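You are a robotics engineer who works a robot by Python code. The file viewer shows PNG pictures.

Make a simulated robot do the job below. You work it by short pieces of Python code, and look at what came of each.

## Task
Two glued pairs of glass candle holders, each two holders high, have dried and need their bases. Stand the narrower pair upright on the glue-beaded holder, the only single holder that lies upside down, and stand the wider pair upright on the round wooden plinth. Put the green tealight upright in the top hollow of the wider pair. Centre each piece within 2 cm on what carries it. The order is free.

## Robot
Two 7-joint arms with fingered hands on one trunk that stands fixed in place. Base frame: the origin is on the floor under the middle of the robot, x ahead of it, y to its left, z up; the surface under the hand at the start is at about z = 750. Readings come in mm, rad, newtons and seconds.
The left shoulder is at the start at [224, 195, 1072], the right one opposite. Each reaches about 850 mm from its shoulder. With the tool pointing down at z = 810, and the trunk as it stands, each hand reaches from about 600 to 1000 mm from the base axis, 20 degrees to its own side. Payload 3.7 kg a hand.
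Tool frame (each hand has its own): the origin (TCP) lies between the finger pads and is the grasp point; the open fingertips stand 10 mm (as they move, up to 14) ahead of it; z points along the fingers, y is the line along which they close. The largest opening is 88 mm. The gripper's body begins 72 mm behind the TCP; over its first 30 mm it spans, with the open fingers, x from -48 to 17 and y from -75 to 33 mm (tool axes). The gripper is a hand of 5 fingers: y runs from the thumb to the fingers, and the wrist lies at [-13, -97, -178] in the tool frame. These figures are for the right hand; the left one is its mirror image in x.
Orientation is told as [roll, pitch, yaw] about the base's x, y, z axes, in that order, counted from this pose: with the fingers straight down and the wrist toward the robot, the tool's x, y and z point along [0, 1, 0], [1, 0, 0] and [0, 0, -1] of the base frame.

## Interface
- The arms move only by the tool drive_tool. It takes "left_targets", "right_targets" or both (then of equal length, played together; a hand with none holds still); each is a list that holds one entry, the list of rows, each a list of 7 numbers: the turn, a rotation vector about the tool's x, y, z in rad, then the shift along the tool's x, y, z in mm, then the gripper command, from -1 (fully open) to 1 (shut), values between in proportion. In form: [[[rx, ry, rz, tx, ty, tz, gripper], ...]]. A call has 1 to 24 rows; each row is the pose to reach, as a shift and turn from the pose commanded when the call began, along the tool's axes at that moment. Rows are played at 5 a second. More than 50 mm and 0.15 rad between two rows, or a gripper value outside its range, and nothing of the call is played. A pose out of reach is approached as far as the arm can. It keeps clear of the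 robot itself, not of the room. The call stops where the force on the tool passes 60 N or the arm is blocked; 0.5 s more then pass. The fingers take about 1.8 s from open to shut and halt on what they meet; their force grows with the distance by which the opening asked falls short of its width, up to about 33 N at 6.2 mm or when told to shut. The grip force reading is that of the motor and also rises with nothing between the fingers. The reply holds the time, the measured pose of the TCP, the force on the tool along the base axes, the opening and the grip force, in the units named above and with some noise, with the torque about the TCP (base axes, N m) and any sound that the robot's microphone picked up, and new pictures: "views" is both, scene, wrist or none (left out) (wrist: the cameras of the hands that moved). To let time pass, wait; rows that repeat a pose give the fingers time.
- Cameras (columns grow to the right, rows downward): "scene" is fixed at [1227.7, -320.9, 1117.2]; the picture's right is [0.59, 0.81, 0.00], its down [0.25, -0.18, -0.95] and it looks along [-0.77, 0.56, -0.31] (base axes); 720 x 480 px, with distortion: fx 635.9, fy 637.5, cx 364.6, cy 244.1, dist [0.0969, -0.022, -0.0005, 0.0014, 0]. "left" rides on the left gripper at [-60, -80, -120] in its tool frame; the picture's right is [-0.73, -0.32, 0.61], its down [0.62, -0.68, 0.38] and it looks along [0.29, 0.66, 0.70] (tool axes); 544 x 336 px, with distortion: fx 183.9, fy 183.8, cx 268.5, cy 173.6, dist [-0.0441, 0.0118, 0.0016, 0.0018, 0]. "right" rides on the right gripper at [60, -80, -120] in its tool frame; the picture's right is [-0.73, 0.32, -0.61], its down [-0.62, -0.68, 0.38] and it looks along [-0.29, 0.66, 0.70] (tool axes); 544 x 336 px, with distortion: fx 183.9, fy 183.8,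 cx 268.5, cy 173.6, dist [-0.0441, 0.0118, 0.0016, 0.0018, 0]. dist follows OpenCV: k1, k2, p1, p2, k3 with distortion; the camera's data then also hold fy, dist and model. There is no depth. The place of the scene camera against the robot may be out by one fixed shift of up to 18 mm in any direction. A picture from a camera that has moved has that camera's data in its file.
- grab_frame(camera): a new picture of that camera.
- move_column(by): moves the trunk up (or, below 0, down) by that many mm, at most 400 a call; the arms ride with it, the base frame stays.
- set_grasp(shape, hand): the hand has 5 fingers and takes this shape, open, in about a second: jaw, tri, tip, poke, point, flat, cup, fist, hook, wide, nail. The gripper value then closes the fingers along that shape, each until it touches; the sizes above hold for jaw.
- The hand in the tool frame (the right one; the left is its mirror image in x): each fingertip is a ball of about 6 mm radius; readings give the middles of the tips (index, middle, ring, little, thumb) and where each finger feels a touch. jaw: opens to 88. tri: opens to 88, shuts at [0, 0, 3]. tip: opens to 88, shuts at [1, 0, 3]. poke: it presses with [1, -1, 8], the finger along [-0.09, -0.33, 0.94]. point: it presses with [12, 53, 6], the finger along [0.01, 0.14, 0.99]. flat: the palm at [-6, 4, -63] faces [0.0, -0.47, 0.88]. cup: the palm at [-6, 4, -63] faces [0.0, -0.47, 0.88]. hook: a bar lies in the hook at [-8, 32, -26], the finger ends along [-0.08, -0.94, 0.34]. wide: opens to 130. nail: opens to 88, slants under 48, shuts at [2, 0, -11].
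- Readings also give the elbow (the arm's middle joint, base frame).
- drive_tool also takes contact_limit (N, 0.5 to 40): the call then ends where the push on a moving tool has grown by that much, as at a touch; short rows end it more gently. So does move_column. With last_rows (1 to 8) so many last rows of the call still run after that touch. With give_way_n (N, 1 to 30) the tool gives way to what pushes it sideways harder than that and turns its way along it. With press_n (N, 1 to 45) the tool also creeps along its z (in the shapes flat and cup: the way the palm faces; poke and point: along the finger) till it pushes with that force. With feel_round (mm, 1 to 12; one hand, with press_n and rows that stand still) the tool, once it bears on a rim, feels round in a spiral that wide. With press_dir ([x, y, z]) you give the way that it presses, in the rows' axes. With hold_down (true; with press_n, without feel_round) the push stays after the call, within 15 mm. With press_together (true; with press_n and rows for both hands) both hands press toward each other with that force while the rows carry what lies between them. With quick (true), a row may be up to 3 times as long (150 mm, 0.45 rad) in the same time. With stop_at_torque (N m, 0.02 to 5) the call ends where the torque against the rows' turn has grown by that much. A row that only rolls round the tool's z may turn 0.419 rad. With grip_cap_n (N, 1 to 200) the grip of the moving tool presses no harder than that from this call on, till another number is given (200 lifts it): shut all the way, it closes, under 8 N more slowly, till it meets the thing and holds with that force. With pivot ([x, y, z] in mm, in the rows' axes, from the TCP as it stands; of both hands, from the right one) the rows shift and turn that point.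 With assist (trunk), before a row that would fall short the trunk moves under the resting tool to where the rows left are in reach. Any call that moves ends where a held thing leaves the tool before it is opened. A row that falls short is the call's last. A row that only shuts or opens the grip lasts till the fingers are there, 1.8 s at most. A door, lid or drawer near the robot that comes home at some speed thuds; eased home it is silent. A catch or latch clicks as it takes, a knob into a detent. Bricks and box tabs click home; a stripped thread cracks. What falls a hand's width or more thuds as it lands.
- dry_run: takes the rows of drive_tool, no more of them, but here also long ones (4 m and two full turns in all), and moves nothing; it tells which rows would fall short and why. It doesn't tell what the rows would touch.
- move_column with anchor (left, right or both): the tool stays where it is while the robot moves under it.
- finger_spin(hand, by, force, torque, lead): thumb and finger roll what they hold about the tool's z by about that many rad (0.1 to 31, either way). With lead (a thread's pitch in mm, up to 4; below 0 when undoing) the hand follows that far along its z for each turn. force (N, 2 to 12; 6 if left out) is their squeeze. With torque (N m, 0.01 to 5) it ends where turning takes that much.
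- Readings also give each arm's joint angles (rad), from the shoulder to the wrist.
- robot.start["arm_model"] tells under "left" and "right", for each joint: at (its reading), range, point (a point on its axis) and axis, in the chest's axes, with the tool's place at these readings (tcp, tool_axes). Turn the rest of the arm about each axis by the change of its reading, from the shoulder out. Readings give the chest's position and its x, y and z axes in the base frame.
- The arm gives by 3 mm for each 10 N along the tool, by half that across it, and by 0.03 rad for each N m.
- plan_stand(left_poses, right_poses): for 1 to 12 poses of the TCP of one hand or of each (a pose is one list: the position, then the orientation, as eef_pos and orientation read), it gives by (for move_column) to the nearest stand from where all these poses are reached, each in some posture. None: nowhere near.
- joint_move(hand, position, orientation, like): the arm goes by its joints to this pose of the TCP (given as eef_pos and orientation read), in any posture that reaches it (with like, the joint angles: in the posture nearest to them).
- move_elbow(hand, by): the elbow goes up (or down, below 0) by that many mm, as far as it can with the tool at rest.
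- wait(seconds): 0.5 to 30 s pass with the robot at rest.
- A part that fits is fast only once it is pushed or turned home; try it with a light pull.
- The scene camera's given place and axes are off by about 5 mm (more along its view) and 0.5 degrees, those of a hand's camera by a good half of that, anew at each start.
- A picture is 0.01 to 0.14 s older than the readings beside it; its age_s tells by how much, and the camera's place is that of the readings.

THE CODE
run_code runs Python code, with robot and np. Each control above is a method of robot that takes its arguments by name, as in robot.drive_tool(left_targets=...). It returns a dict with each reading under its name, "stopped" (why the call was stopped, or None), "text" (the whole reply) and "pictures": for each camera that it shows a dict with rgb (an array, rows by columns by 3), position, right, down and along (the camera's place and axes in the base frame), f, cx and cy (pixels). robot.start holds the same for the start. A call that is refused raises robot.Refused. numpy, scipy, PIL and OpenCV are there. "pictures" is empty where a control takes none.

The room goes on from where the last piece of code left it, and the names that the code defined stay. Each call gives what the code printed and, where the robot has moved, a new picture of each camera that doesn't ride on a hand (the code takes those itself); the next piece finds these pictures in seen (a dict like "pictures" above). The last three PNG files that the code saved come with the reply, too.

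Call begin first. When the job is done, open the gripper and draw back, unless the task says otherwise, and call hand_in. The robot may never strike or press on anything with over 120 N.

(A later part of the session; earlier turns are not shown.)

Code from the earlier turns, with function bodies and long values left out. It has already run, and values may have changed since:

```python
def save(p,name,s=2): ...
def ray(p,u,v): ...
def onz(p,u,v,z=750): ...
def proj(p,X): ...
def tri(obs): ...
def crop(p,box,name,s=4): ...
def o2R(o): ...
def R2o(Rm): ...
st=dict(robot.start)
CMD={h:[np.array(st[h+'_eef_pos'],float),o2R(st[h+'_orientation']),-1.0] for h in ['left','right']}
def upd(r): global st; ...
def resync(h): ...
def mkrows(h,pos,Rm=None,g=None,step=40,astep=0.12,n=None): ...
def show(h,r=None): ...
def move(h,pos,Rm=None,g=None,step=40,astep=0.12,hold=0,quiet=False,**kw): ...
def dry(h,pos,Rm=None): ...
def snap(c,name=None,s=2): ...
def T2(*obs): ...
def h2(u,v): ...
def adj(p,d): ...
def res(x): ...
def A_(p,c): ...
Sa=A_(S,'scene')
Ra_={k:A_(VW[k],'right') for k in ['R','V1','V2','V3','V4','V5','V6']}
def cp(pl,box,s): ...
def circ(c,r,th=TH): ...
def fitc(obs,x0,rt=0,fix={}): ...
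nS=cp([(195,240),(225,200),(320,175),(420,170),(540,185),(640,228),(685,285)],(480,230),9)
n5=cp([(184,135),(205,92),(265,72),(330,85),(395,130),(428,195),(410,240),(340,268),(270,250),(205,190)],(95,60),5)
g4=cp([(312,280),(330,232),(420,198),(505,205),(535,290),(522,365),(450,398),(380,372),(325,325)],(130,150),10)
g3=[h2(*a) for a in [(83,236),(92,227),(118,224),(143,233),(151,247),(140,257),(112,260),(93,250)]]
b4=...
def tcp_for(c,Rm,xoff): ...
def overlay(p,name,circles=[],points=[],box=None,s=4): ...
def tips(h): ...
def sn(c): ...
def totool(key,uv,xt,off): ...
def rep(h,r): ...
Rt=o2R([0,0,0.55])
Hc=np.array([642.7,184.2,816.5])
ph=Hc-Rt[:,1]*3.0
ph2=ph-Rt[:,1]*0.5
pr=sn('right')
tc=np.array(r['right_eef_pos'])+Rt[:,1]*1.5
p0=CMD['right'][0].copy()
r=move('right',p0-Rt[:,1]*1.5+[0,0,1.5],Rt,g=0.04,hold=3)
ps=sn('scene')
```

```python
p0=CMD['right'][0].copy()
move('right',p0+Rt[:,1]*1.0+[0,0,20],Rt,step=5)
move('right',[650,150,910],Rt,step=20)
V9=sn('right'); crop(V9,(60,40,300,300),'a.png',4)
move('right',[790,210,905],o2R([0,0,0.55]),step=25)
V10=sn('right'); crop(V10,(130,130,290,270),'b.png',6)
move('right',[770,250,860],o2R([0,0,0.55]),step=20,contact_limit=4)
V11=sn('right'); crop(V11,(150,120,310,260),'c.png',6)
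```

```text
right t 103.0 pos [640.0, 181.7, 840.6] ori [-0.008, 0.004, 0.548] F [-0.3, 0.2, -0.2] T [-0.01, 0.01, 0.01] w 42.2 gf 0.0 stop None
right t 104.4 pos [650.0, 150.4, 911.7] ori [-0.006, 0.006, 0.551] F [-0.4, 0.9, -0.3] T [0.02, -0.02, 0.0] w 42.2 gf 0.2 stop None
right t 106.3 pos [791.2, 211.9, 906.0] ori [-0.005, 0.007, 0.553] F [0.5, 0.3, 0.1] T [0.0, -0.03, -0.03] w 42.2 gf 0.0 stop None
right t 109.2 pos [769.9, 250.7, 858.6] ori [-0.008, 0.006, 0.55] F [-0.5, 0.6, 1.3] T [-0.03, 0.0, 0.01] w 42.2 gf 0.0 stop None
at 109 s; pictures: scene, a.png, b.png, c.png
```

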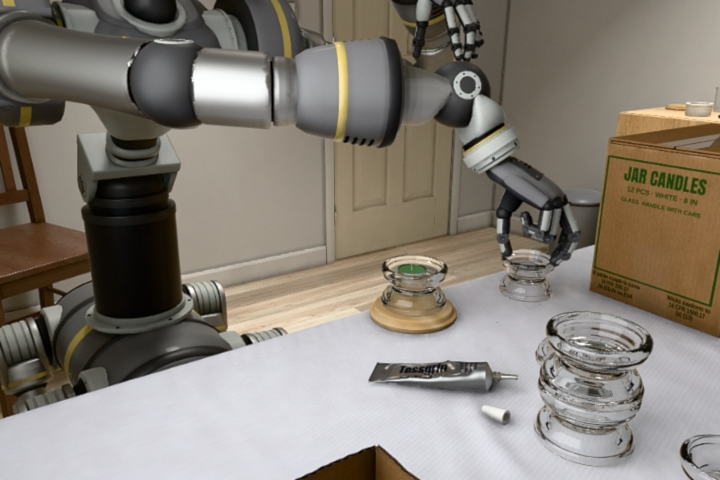

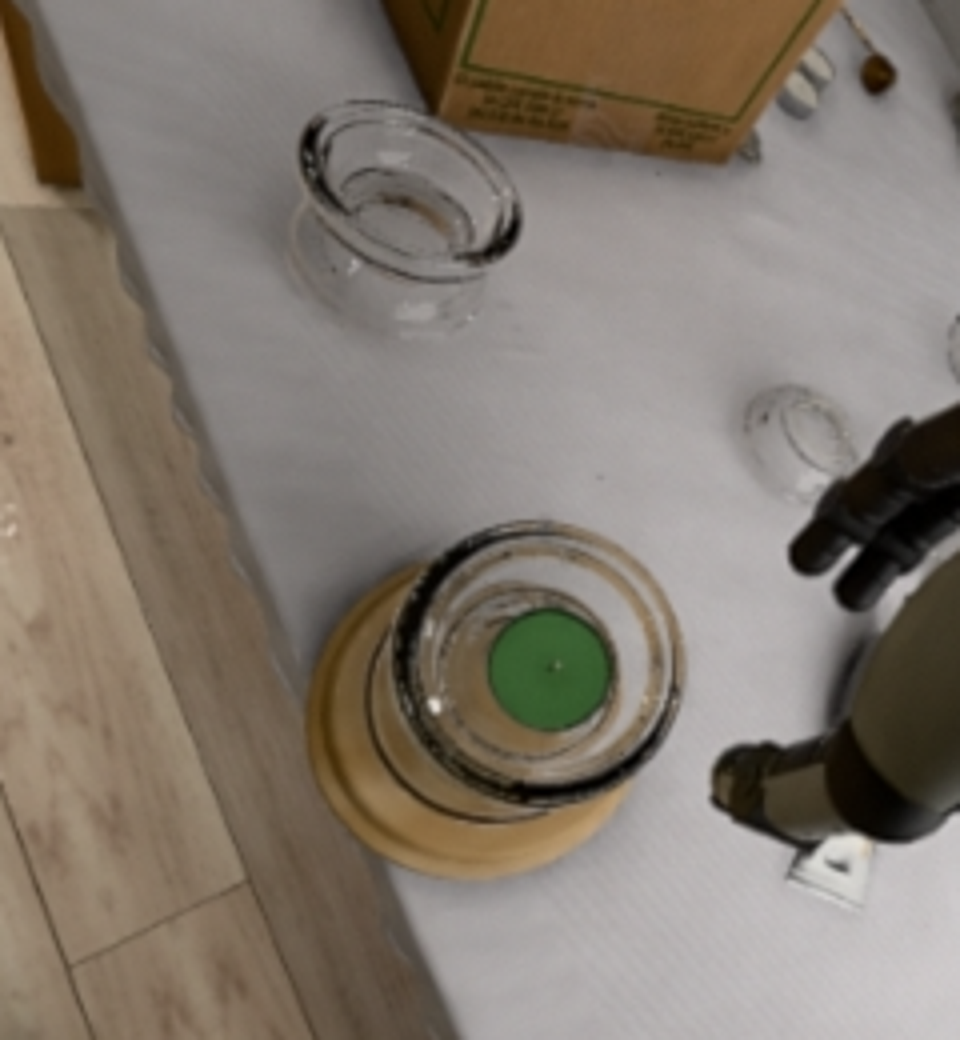

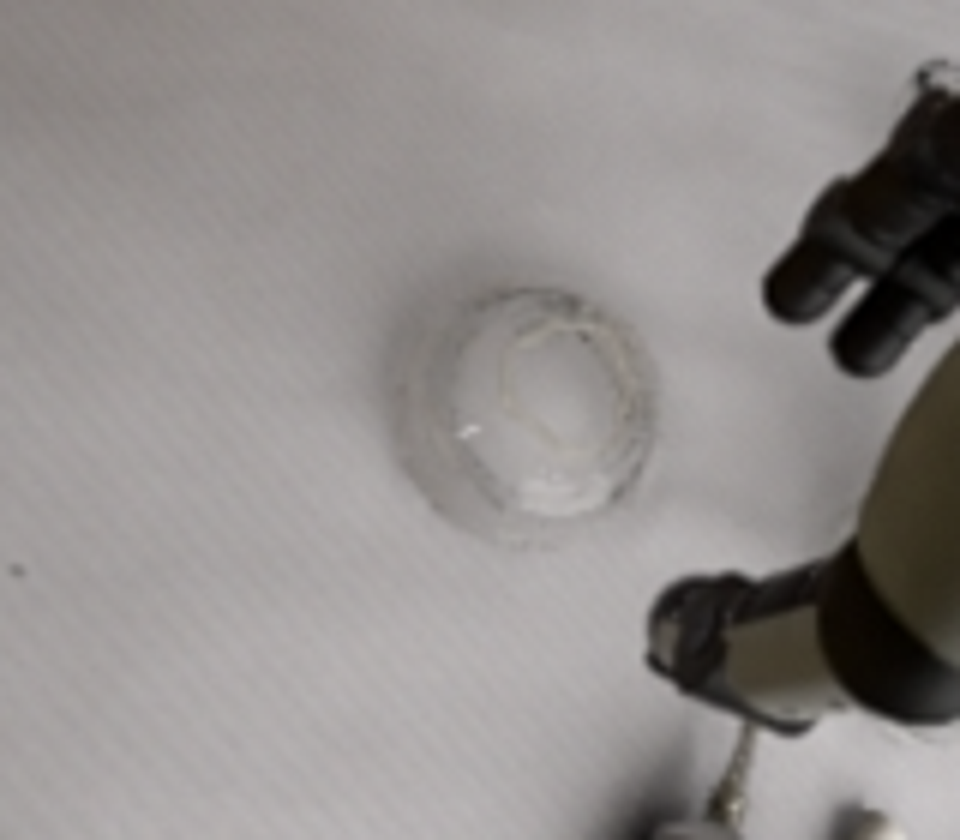

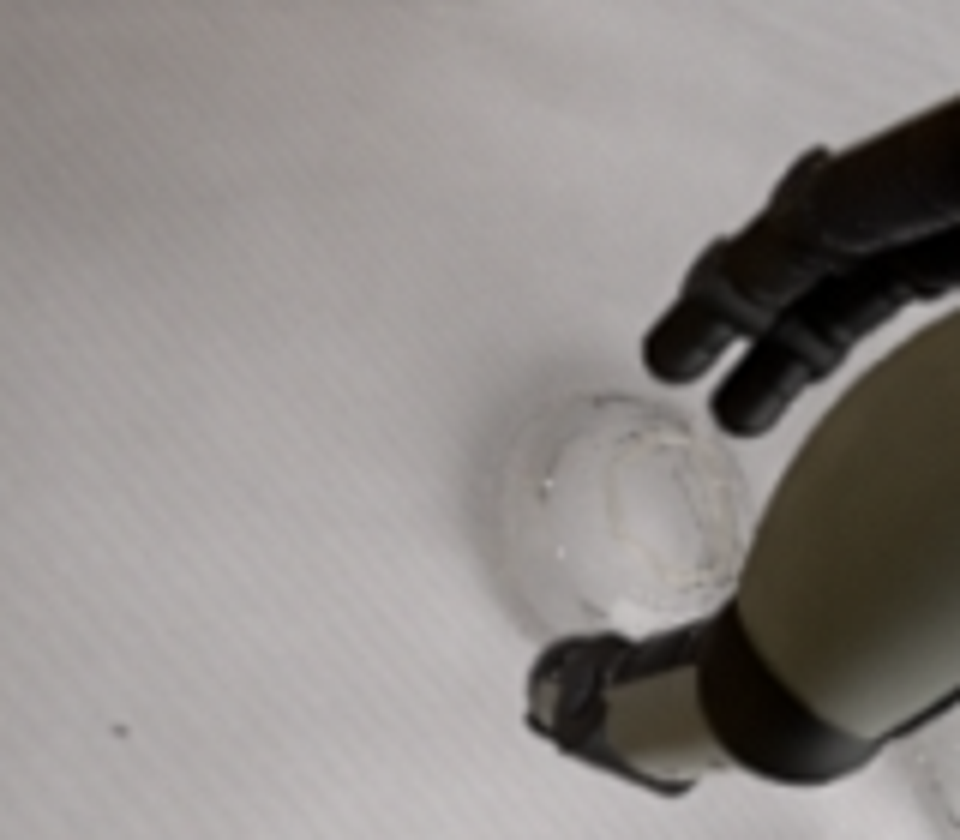

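```python
g10=cp([(505,385),(518,345),(570,322),(610,340),(632,390),(620,440),(575,450),(545,435),(515,412)],(130,130),6)
g11=cp([(615,500),(615,460),(670,440),(705,460),(730,520),(715,570),(670,578),(640,552)],(150,120),6)
print('glue',fitc([(Ra_['V4'],g4),(Ra_['V3'],g3),(V10,g10),(V11,g11)],[842,247,778,18],0))
b10=cp([(392,390),(410,335),(450,300),(410,470),(460,525),(530,548),(590,530),(645,460),(657,400)],(130,130),6)
b11=cp([(485,520),(500,455),(540,410),(500,590),(535,635)],(150,120),6)
b3=cp([(108,295),(140,215),(230,165),(150,410),(270,495),(420,548),(560,548),(690,510),(755,430),(750,350)],(15,95),10)
print('rim',fitc([(Ra_['V4'],b4[:2]+b4[7:]),(V10,b10),(V11,b11),(Ra_['V3'],b3)],[842,247,753,37],4,{2:752.5}))
n9=cp([(298,150),(315,112),(365,98),(430,112),(490,160),(522,215),(505,260),(440,283),(375,265),(320,212)],(60,40),4)
print('narrow top',fitc([(Sa,nS),(Ra_['V5'],n5),(V9,n9)],[670,370,800,38],4.))
print('speck',onz(V10,*cp([(17,571)],(130,130),6)[0],748.5),onz(V11,*cp([(120,731)],(150,120),6)[0],748.5),onz(V9,*cp([(600,477)],(60,40),4)[0],748.5))
move('right',[770,220,920],o2R([0,0,0.55]),step=25)
move('right',[700,-100,960],o2R([0,0,0.5]),g=-1)
r=robot.set_grasp(shape='wide',hand='left'); upd(r); CMD['left'][2]=-1
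for yaw in [0,-0.3,-0.6]:
    Rn=o2R([0,-0.17,yaw]); print(yaw)
    dry('left',[674,370,786],Rn); dry('left',[842,247,800],Rn)
```

```text
glue (array([842.9, 247.6, 775.7,  17.6]), array([-0.3, -0.3, -1.1,  2.3, -1. ,  1.3,  1.3, -1.1, -0.7,  1. ,  1.3,  0.8,  0.5,  0.3, -1.5, -1.5, -2.3,  0.8, -0.5, -0.7, -0. ,  0.1,  2.2,  0.5, -0.9,
        0.6,  0.5,  1.9, -1.6, -1.9, -1.5,  0.4,  0.8, -0.1]))
rim (array([841.9, 248. , 752.5,  36.9]), array([-2.4, -3. , -2.7, -1.5,  0.4, -0.1, -0.8,  0.9,  0.9, -0.2,  0.7,  1.1,  1.5,  0.5, -0.1,  2.3,  0.6, -0. , -0.8,  1. ,  0.1,  0. ,  2.1,  2.6, -1.5,
       -1.8,  0.3,  0.9,  1.9,  0.3, -1.8]))
narrow top (array([674.2, 370.3, 797.7,  38.7]), array([-1.7, -0.2,  0.2,  0.8,  1. , -0.3, -0.8, -1.4, -0.3,  1.3,  1.8,  0.7, -0.5, -1.4,  1. ,  0.8, -1.8, -0.8,  0.6,  0.7,  0.8, -1.8, -0.5, -0.1,  2.7,
        2.9, -0.2]))
speck [722.214 258.335 748.5  ] [722.77  259.282 748.5  ] [722.378 258.831 748.5  ]
right t 110.2 pos [769.6, 220.6, 920.3] ori [-0.006, 0.003, 0.55] F [1.1, -0.2, 0.7] T [0.02, -0.01, 0.03] w 42.2 gf 0.1 stop None
right t 112.5 pos [700.0, -97.6, 962.6] ori [-0.004, 0.003, 0.502] F [-0.8, 0.4, 0.7] T [0.0, 0.01, 0.01] w 86.4 gf 0.1 stop None
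0
every row is in reach
left fingertips at the last pose, as now bent (base frame): [[740.0, 365.0, 809.0], [740.0, 379.0, 808.0], [739.0, 393.0, 809.0], [730.0, 408.0, 825.0], [603.0, 370.0, 787.0]]
every row is in reach
left fingertips at the last pose, as now bent (base frame): [[908.0, 241.0, 823.0], [908.0, 255.0, 822.0], [907.0, 269.0, 823.0], [898.0, 284.0, 839.0], [771.0, 246.0, 801.0]]
-0.3
every row is in reach
left fingertips at the last pose, as now bent (base frame): [[735.0, 345.0, 809.0], [740.0, 359.0, 808.0], [743.0, 372.0, 809.0], [739.0, 389.0, 825.0], [606.0, 391.0, 787.0]]
every row is in reach
left fingertips at the last pose, as now bent (base frame): [[903.0, 222.0, 823.0], [908.0, 235.0, 822.0], [911.0, 249.0, 823.0], [907.0, 266.0, 839.0], [774.0, 267.0, 801.0]]
-0.6
every row is in reach
left fingertips at the last pose, as now bent (base frame): [[725.0, 328.0, 809.0], [733.0, 340.0, 808.0], [740.0, 352.0, 809.0], [742.0, 369.0, 825.0], [615.0, 410.0, 787.0]]
every row is in reach
left fingertips at the last pose, as now bent (base frame): [[893.0, 205.0, 823.0], [901.0, 216.0, 822.0], [908.0, 228.0, 823.0], [910.0, 246.0, 839.0], [783.0, 287.0, 801.0]]
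at 113 s; pictures: scene
```

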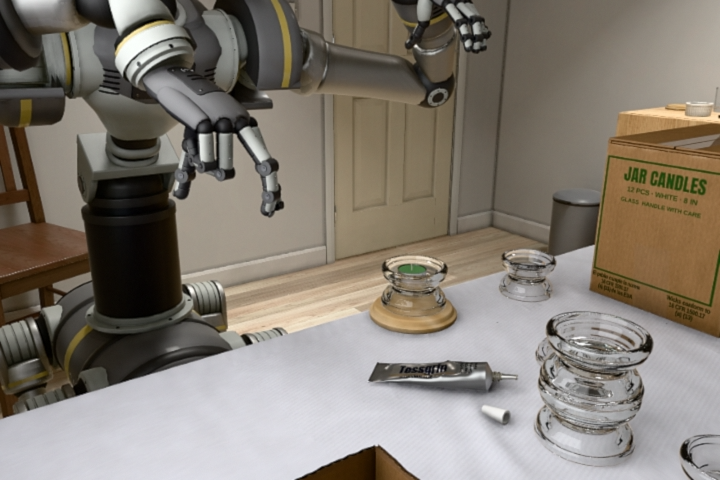

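```python
Nc=np.array([674.5,370.,798.])
Rn=o2R([0,-0.16,-0.2])
pn=Nc-Rn@np.array([4,2,-14.])
print(pn)
move('left',[pn[0]-20,pn[1]-8,950],Rn,g=-0.7,step=30)
r=move('left',pn+[0,0,50],Rn,step=20,hold=2,contact_limit=4); rep('left',r); print(r['left_elbow'])
ps=sn('scene'); pl=sn('left')
overlay(ps,'b.png',[(Nc,38.3)],tips('left'),(450,150,610,320),6)
overlay(pl,'c.png',[(Nc,38.3),(Nc-[0,0,45.5],38.3)],tips('left'),(180,100,420,336),4)
```

```text
[673.956 366.029 783.86 ]
left t 115.3 pos [653.7, 359.2, 950.0] ori [0.001, -0.158, -0.2] F [0.3, -0.8, -0.8] T [-0.02, 0.03, -0.03] w 112.3 gf 0.1 stop None
left t 120.5 pos [674.2, 365.6, 835.2] ori [0.001, -0.158, -0.198] F [0.2, -0.1, 0.5] T [0.01, -0.01, 0.02] w 112.3 gf 0.1 stop None
  Fm [0.26, -0.2, -0.2] tips [[-5.4, 59.7, -4.6], [8.3, 60.9, -4.2], [22.7, 61.6, -6.6], [36.9, 57.9, -23.8], [0.1, -61.9, -4.8]] touch None
[267.1, 486.7, 917.3]
at 121 s; pictures: scene, b.png, c.png
```

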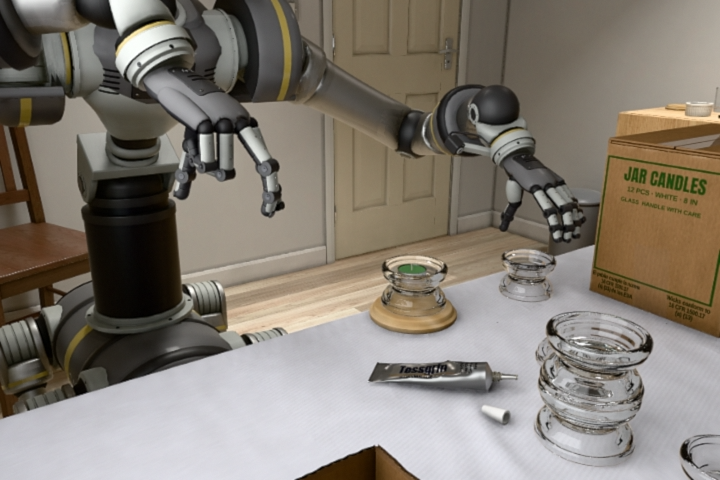

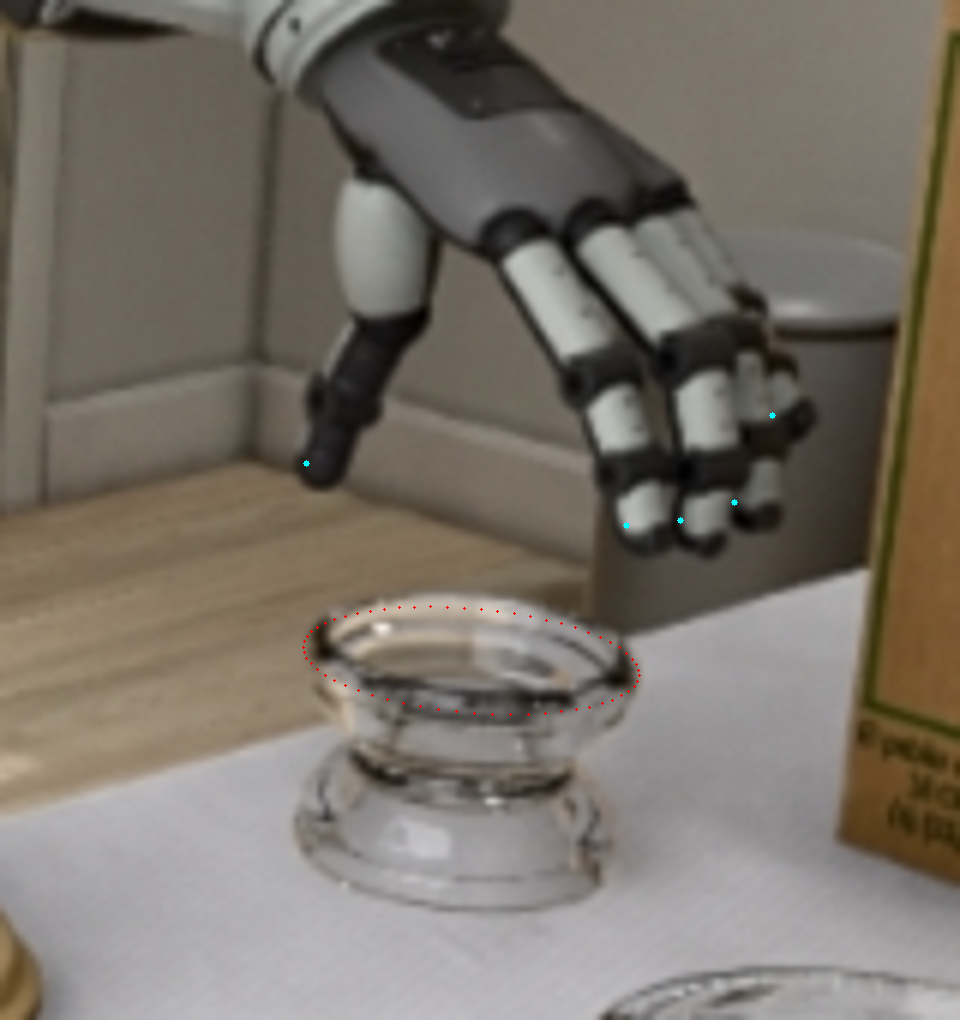

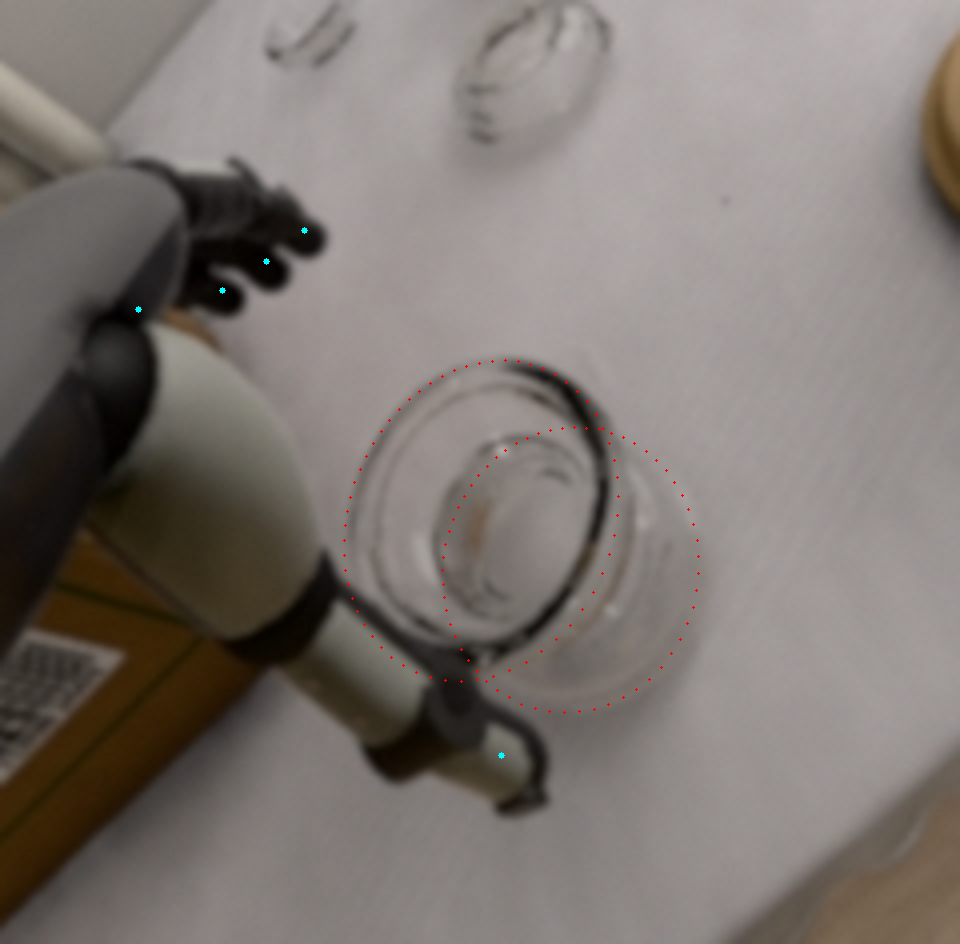

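```python
pn=pn+np.array([-0.5,-0.5,0])
r=move('left',pn,Rn,step=12,hold=1,contact_limit=4)
if not r['stopped']:
    r=move('left',pn,Rn,g=-0.45,hold=1); rep('left',r)
    r=move('left',pn,Rn,g=0.6,hold=5,grip_cap_n=20); rep('left',r)
ps=sn('scene'); pl=sn('left')
overlay(ps,'b.png',[(Nc,38.3)],tips('left'),(450,170,610,320),6)
overlay(pl,'c.png',[(Nc,38.3),(Nc-[0,0,45.5],38.3)],tips('left'),(180,100,420,336),4)
```

```text
left t 123.1 pos [673.2, 365.2, 785.1] ori [0.001, -0.158, -0.2] F [-0.6, 0.4, 0.0] T [0.02, 0.02, 0.01] w 112.3 gf 0.0 stop None
left t 124.8 pos [673.3, 365.2, 785.2] ori [0.001, -0.158, -0.2] F [-0.1, -0.5, -1.0] T [0.0, -0.02, 0.0] w 94.4 gf 0.1 stop None
  Fm [0.23, 0.1, -0.16] tips [[-5.3, 51.9, 0.4], [9.2, 53.3, 1.3], [23.4, 53.3, -0.8], [36.0, 52.0, -19.3], [-0.6, -54.1, -0.4]] touch None
left t 126.6 pos [672.8, 364.8, 785.8] ori [0.0, -0.163, -0.2] F [1.1, -0.4, 0.5] T [-0.07, -0.13, -0.02] w 71.3 gf 20.0 stop None
  Fm [-0.07, -0.01, 0.43] tips [[-5.8, 46.0, 2.1], [9.5, 32.7, 3.5], [22.8, 33.5, 0.0], [35.9, 35.1, -10.4], [0.1, -42.3, 2.7]] touch [[-5.0, 35.9, -12.8], [8.8, 31.5, -0.6], None, None, [0.3, -35.9, -21.6]]
at 127 s; pictures: scene, b.png, c.png
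```

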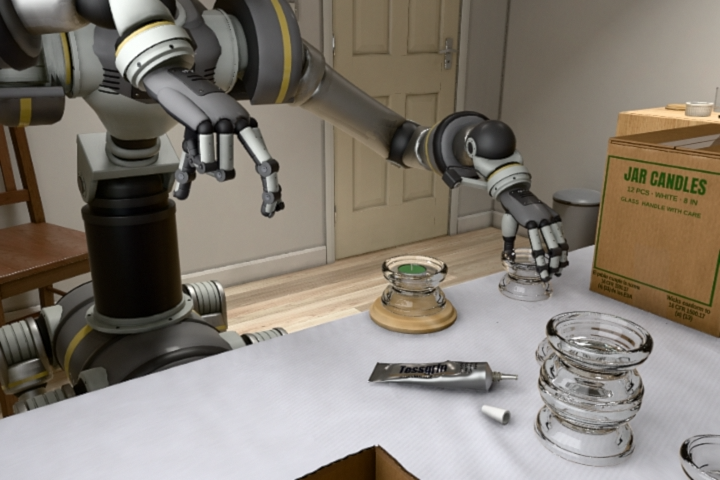

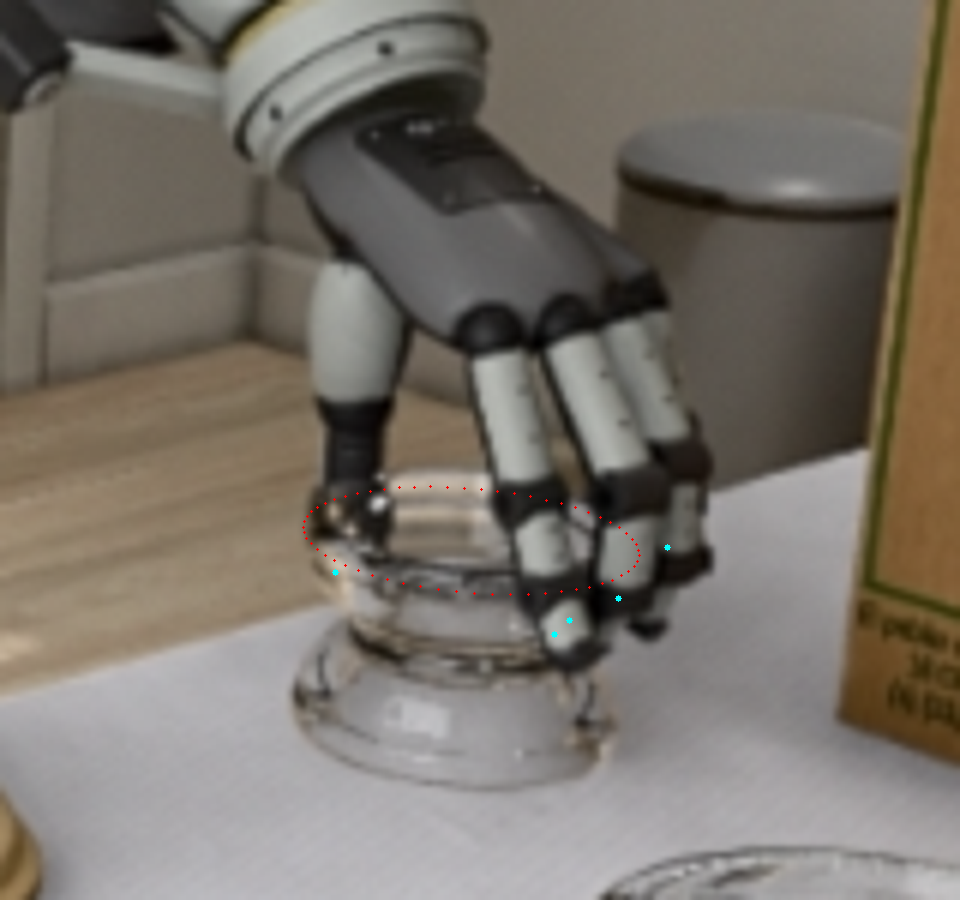

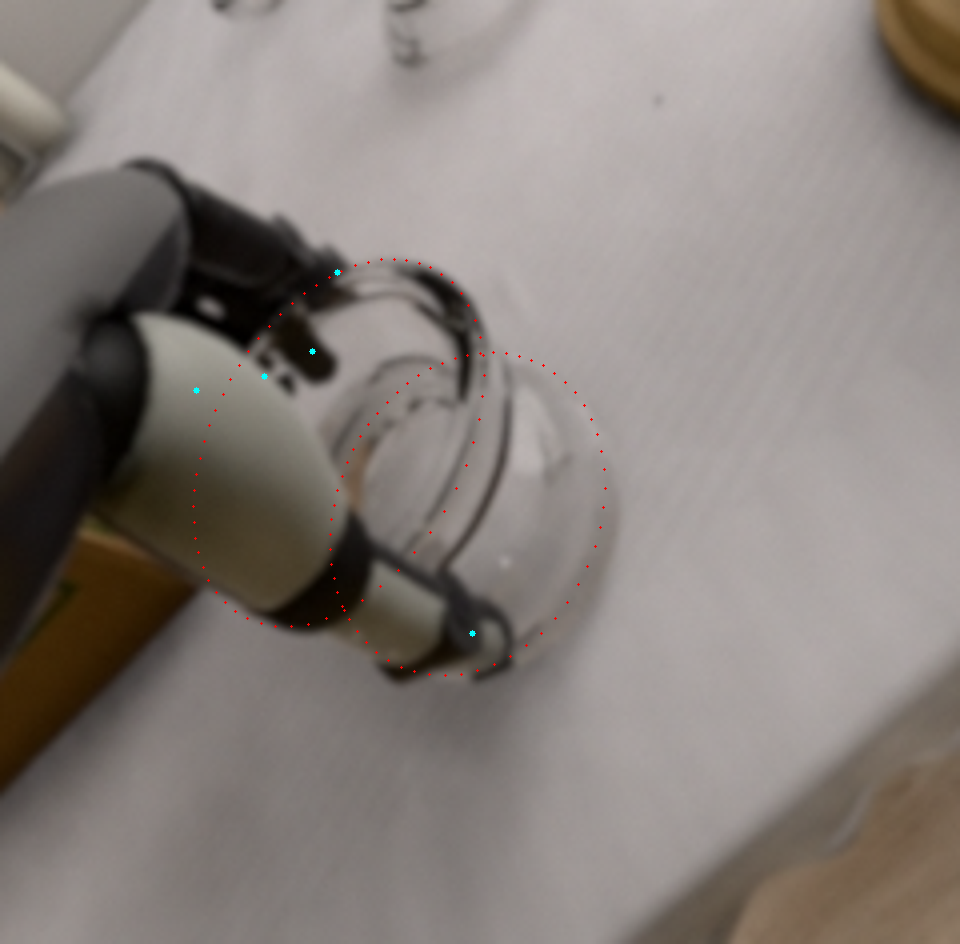

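```python
r=robot.wait(seconds=0.8); upd(r); rep('left',r)
for dz in [4,8]:
    r=move('left',pn+[0,0,dz],Rn,step=2,hold=4); rep('left',r)
r=robot.wait(seconds=3); upd(r); show('left',r); rep('left',r)
ps=sn('scene'); pl=sn('left')
c=Nc+[0,0,6]
overlay(ps,'b.png',[(c,38.3),(c-[0,0,45.5],38.3)],tips('left'),(450,170,610,320),6)
overlay(pl,'c.png',[(c,38.3),(c-[0,0,45.5],38.3)],tips('left'),(180,100,420,336),4)
```

```text
Fm [0.83, -0.07, 1.97] tips [[-5.8, 46.0, 2.1], [9.4, 32.8, 3.9], [23.1, 31.8, -0.1], [36.2, 35.0, -10.2], [0.1, -42.3, 2.7]] touch [[-4.5, 36.5, -12.4], [9.0, 31.9, 0.4], [20.1, 31.5, -2.8], None, [0.4, -36.1, -21.5]]
left t 128.7 pos [672.4, 365.3, 787.7] ori [-0.001, -0.158, -0.2] F [1.0, 0.3, -3.1] T [-0.04, 0.03, -0.03] w 71.2 gf 19.8 stop None
  Fm [0.19, -0.1, -2.26] tips [[-6.2, 44.7, 3.8], [9.4, 32.8, 3.9], [23.2, 32.2, 0.2], [36.2, 35.0, -10.2], [0.1, -42.3, 2.7]] touch [[-5.3, 36.1, -11.1], [9.3, 31.7, 0.1], [20.1, 29.9, -3.2], None, [-0.6, -36.4, -22.0]]
left t 130.0 pos [672.5, 364.4, 791.8] ori [-0.001, -0.158, -0.2] F [-0.2, -0.7, -2.2] T [-0.01, 0.03, 0.02] w 71.1 gf 20.0 stop None
  Fm [0.03, -0.11, -2.49] tips [[-5.5, 44.8, 3.7], [9.4, 32.8, 3.9], [23.2, 32.2, 0.2], [36.2, 35.0, -10.2], [0.1, -42.3, 2.7]] touch [[-4.9, 35.7, -11.1], [9.0, 31.6, -0.7], [20.6, 30.8, -3.3], None, [0.0, -36.6, -21.6]]
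left t 133.0 pos [672.6, 364.4, 791.7] ori [-0.001, -0.158, -0.2] F [0.3, 0.1, -2.8] T [-0.01, -0.01, 0.03] w 70.9 gf 20.0 stop None
  Fm [0.1, 0.08, -2.52] tips [[-5.5, 44.8, 3.7], [9.4, 32.8, 3.9], [23.6, 31.6, 0.7], [36.2, 35.0, -10.2], [0.1, -42.3, 2.7]] touch [[-4.3, 36.0, -10.8], [10.1, 31.9, 0.1], [20.0, 30.0, -3.1], None, [0.1, -36.2, -22.5]]
at 133 s; pictures: scene, b.png, c.png
```

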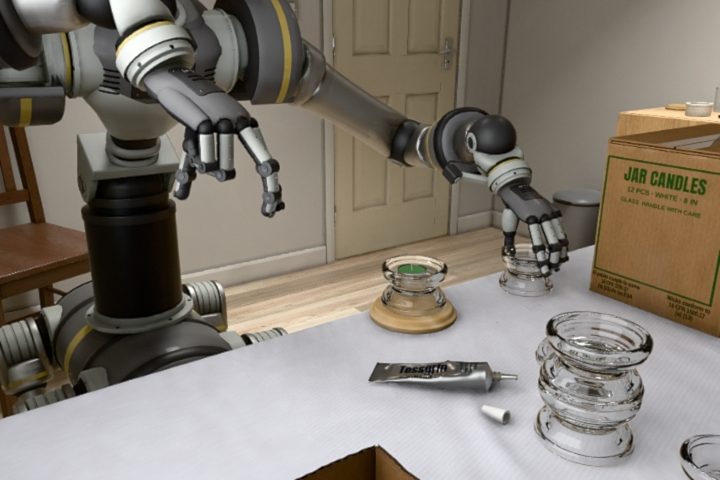

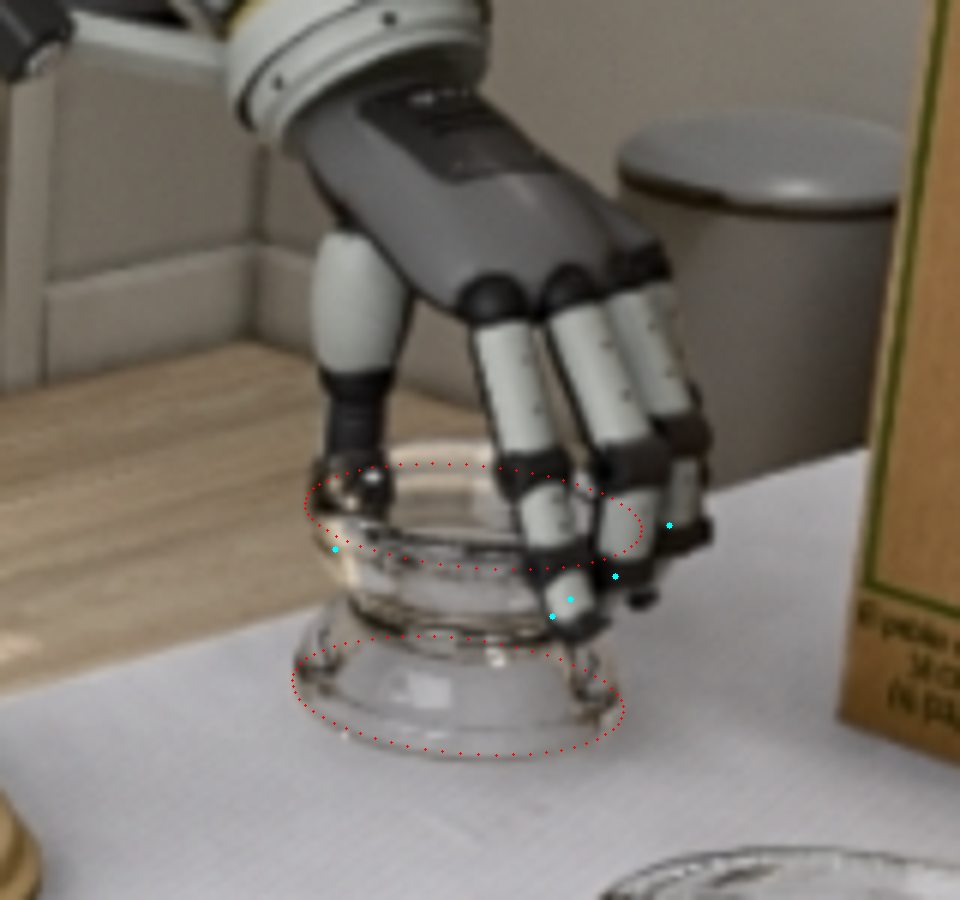

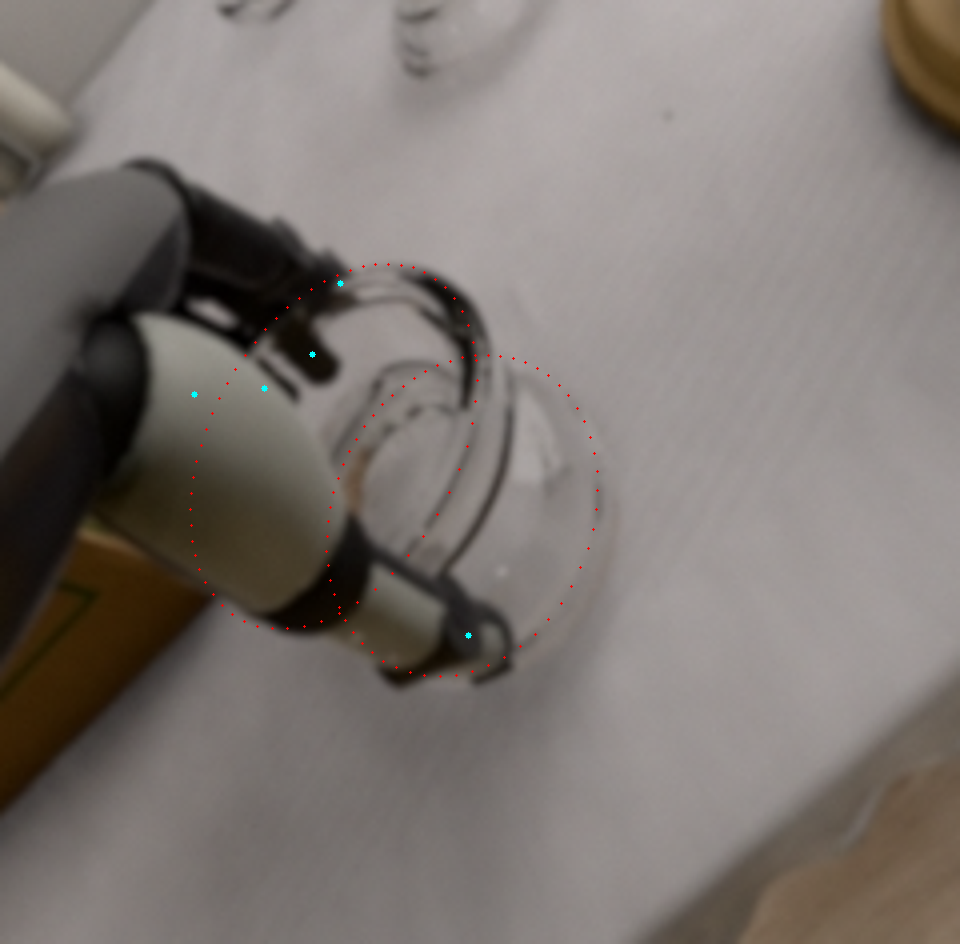

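```python
Gc=np.array([842.5,247.7,775.5])
offN=np.array([-1.4,-5.1,36.7])
r=move('left',pn+[0,0,52],Rn,step=8,hold=1); rep('left',r)
pz=np.array([Gc[0]+offN[0],Gc[1]+offN[1],pn[2]+52])
move('left',[715,325,pz[2]],Rn,step=12)
r=move('left',pz,Rn,step=12,hold=2); rep('left',r)
move('right',[770,20,900],o2R([0,0,0.65]),step=30)
move('right',[780,40,850],o2R([0,0,0.65]),step=20,contact_limit=4)
def look3(dz=None):
    global ps,pl,pr
    ps=sn('scene'); pl=sn('left'); pr=sn('right')
    b=np.array(st['left_eef_pos'])-offN
    cs=[(b+[0,0,4],38.3),(b+[0,0,49],38.3),(Gc,18),(np.r_[Gc[:2],752.5],37.5)]
    overlay(ps,'a.png',cs,[],(500,200,680,390),5)
    overlay(pl,'b.png',cs,[],(220,130,390,300),6)
    u,v=proj(pr,Gc+[0,0,25])[0]; u=int(u);v=int(v)
    overlay(pr,'c.png',cs,[],(max(u-60,0),max(v-55,0),u+60,v+55),8)
look3()
```

```text
left t 134.7 pos [674.2, 364.7, 835.7] ori [0.001, -0.158, -0.2] F [0.0, -0.1, -2.5] T [0.02, -0.01, 0.02] w 72.1 gf 20.1 stop None
  Fm None tips [[-5.5, 44.8, 3.7], [9.4, 32.8, 3.9], [23.6, 31.6, 0.7], [36.2, 35.0, -10.2], [0.2, -44.5, 3.6]] touch [[-5.0, 36.1, -11.0], [9.0, 31.2, 0.6], [19.4, 29.5, -2.5], None, [0.6, -36.5, -21.5]]
left t 136.2 pos [712.8, 324.3, 835.7] ori [0.001, -0.158, -0.2] F [-0.3, -0.1, -2.5] T [-0.01, 0.0, 0.03] w 72.0 gf 20.5 stop None
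left t 139.4 pos [841.3, 241.2, 835.9] ori [-0.001, -0.158, -0.2] F [-0.2, 0.7, -1.5] T [0.01, -0.04, -0.01] w 72.1 gf 19.3 stop None
  Fm [0.29, -0.17, -2.57] tips [[-4.2, 44.4, 3.0], [9.4, 32.8, 3.9], [24.8, 32.4, 1.4], [36.2, 35.0, -10.2], [1.4, -43.3, 3.8]] touch [[-4.0, 36.3, -11.7], [8.7, 31.9, 0.2], [21.7, 31.3, -2.8], None, [0.5, -35.8, -22.3]]
right t 141.1 pos [771.9, 22.0, 900.9] ori [0.002, 0.009, 0.644] F [0.4, 0.1, 0.0] T [0.02, 0.0, -0.01] w 86.4 gf 0.0 stop None
right t 143.7 pos [780.6, 40.2, 849.1] ori [0.002, 0.009, 0.653] F [-0.3, 0.4, 0.0] T [0.03, 0.02, 0.03] w 86.4 gf 0.1 stop None
at 144 s; pictures: scene, a.png, b.png, c.png
```

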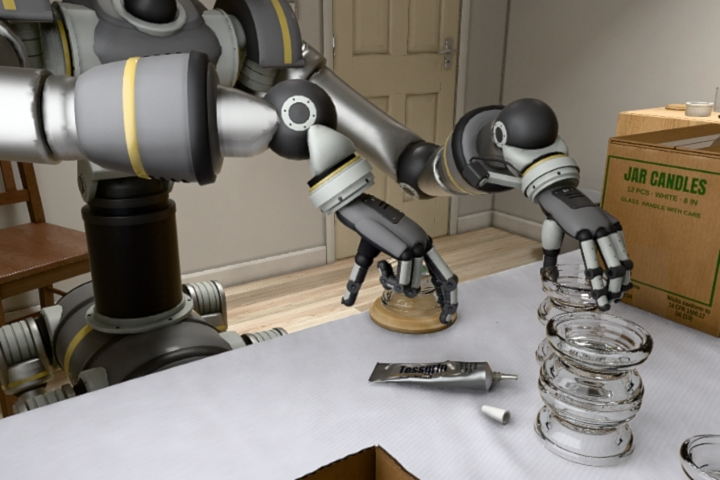

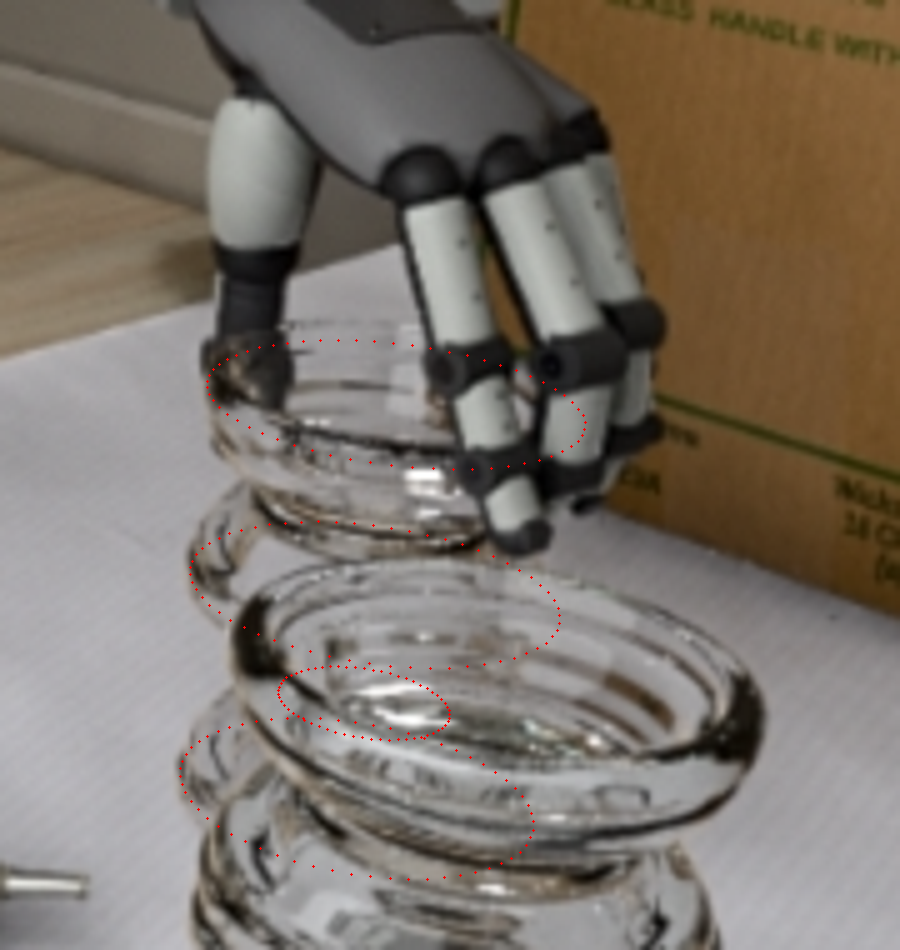

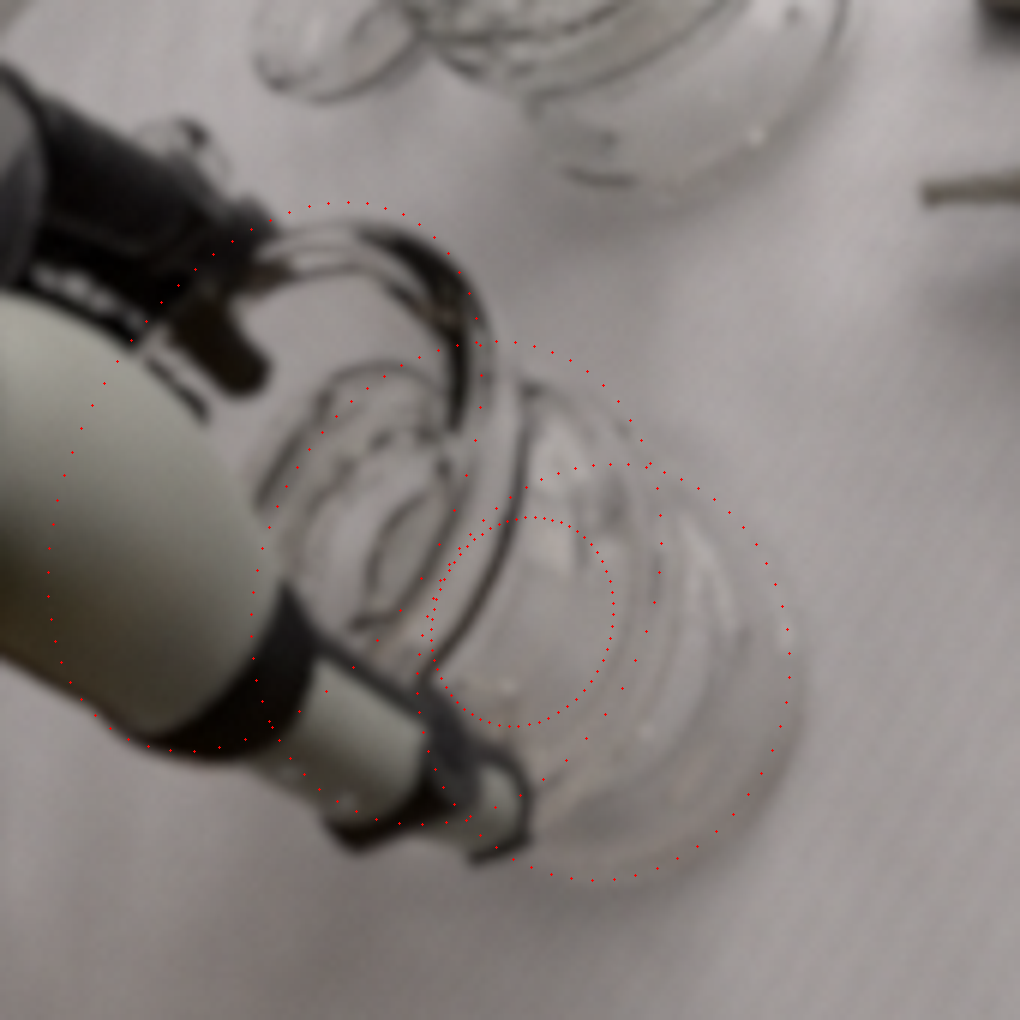

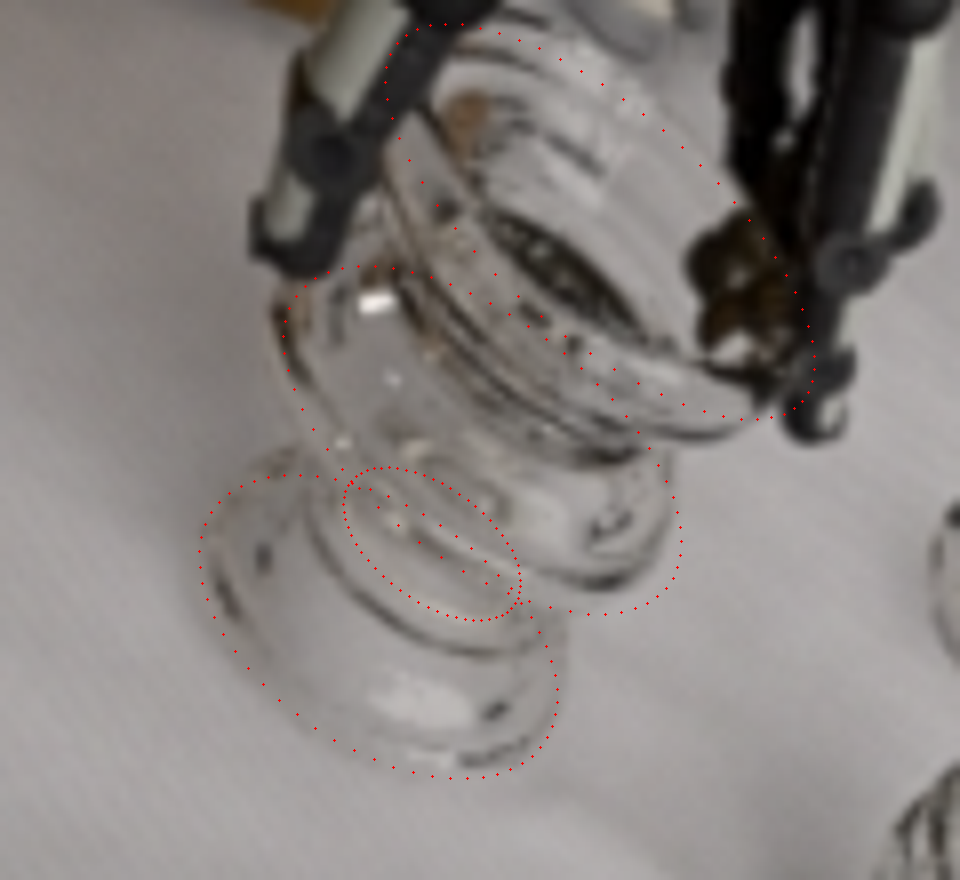

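```python
pz2=pz+np.array([1.0,0.8,0])
r=move('left',[pz2[0],pz2[1],819],Rn,step=5,hold=2,contact_limit=3); rep('left',r)
if not r['stopped']:
    r=move('left',[pz2[0],pz2[1],796],Rn,step=1.0,contact_limit=2,quiet=True)
r=robot.wait(seconds=0.6); upd(r); show('left',r); rep('left',r)
look3()
```

```text
left t 145.1 pos [842.3, 241.4, 818.7] ori [0.001, -0.158, -0.2] F [-0.2, 0.2, -1.9] T [-0.01, -0.01, 0.02] w 72.3 gf 19.6 stop None
  Fm [-0.31, 0.1, -2.19] tips [[-3.8, 44.3, 4.1], [9.4, 32.8, 3.9], [24.8, 32.4, 1.4], [36.2, 35.0, -10.2], [1.4, -43.3, 3.8]] touch [[-4.7, 35.8, -10.6], [9.2, 31.7, -0.4], [20.7, 31.5, -2.9], None, [0.0, -36.5, -21.5]]
!! off 10.778682665335365 0.0010000000000000048
time: 148.8
left_eef_pos: [840.9, 242.9, 806.7]
left_orientation: [-0.001, -0.16, -0.2]
left_wrist_force: [0.6, 0.3, -0.9]
left_torque: [-0.04, -0.03, -0.02]
left_width: 72.4
left_grip_force: 19.6
left_shape: wide
left_fingertips: [[-3.8, 44.3, 4.1], [9.4, 32.8, 3.9], [24.2, 32.4, 0.4], [36.2, 35.0, -10.2], [1.4, -43.3, 3.8]]
left_touch: [[-3.8, 36.3, -11.6], [9.0, 31.4, 0.5], [20.8, 30.5, -3.1], -, [-0.1, -36.6, -21.8]]
left_joint angles: [1.377, 0.565, -0.476, 1.459, 0.661, -1.133, 0.161]
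left_elbow: [438.1, 363.3, 876.3]
right_eef_pos: [780.5, 40.3, 849.2]
right_orientation: [0.002, 0.009, 0.653]
right_wrist_force: [-0.1, -0.2, -0.4]
right_torque: [0.0, -0.02, 0.0]
right_width: 86.4
right_grip_force: 0.0
right_shape: tri
right_fingertips: [[8.4, 49.9, 1.5], [-7.6, 49.6, 2.9], [-21.3, -5.7, -46.4], [-31.3, -6.6, -52.3], [0.0, -49.8, 0.5]]
right_joint angles: [2.079, 0.363, -1.522, 1.452, -1.99, 0.99, -2.616]
right_elbow: [543.1, -285.4, 1028.3]
left joints allow a turn about the tool's z of: [1.571, -2.269]
trunk travel left (down, up): [-101.0, 314.0]
chest position: [207.4, -0.7, 1084.6]
chest axes: [[0.8062, 0.0, -0.5916], [0.0, 1.0, 0.0], [0.5916, 0.0, 0.8062]]
stopped in row 16 (left hand): the force on the tool changed by as much as was asked; the commanded pose now lies on the row's line, as far along as the tool got
left t 149.4 pos [840.4, 243.3, 807.0] ori [-0.001, -0.16, -0.2] F [1.3, -0.7, -1.7] T [-0.02, -0.06, 0.0] w 72.4 gf 20.8 stop None
  Fm [1.05, -0.41, -1.52] tips [[-3.8, 44.3, 4.1], [9.4, 32.8, 3.9], [24.2, 32.4, 0.4], [36.2, 35.0, -10.2], [1.4, -43.3, 3.8]] touch [[-3.8, 36.3, -11.1], [9.5, 32.2, 0.4], [20.7, 31.4, -2.5], None, [0.2, -36.5, -22.1]]
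at 149 s; pictures: scene, a.png, b.png, c.png
```

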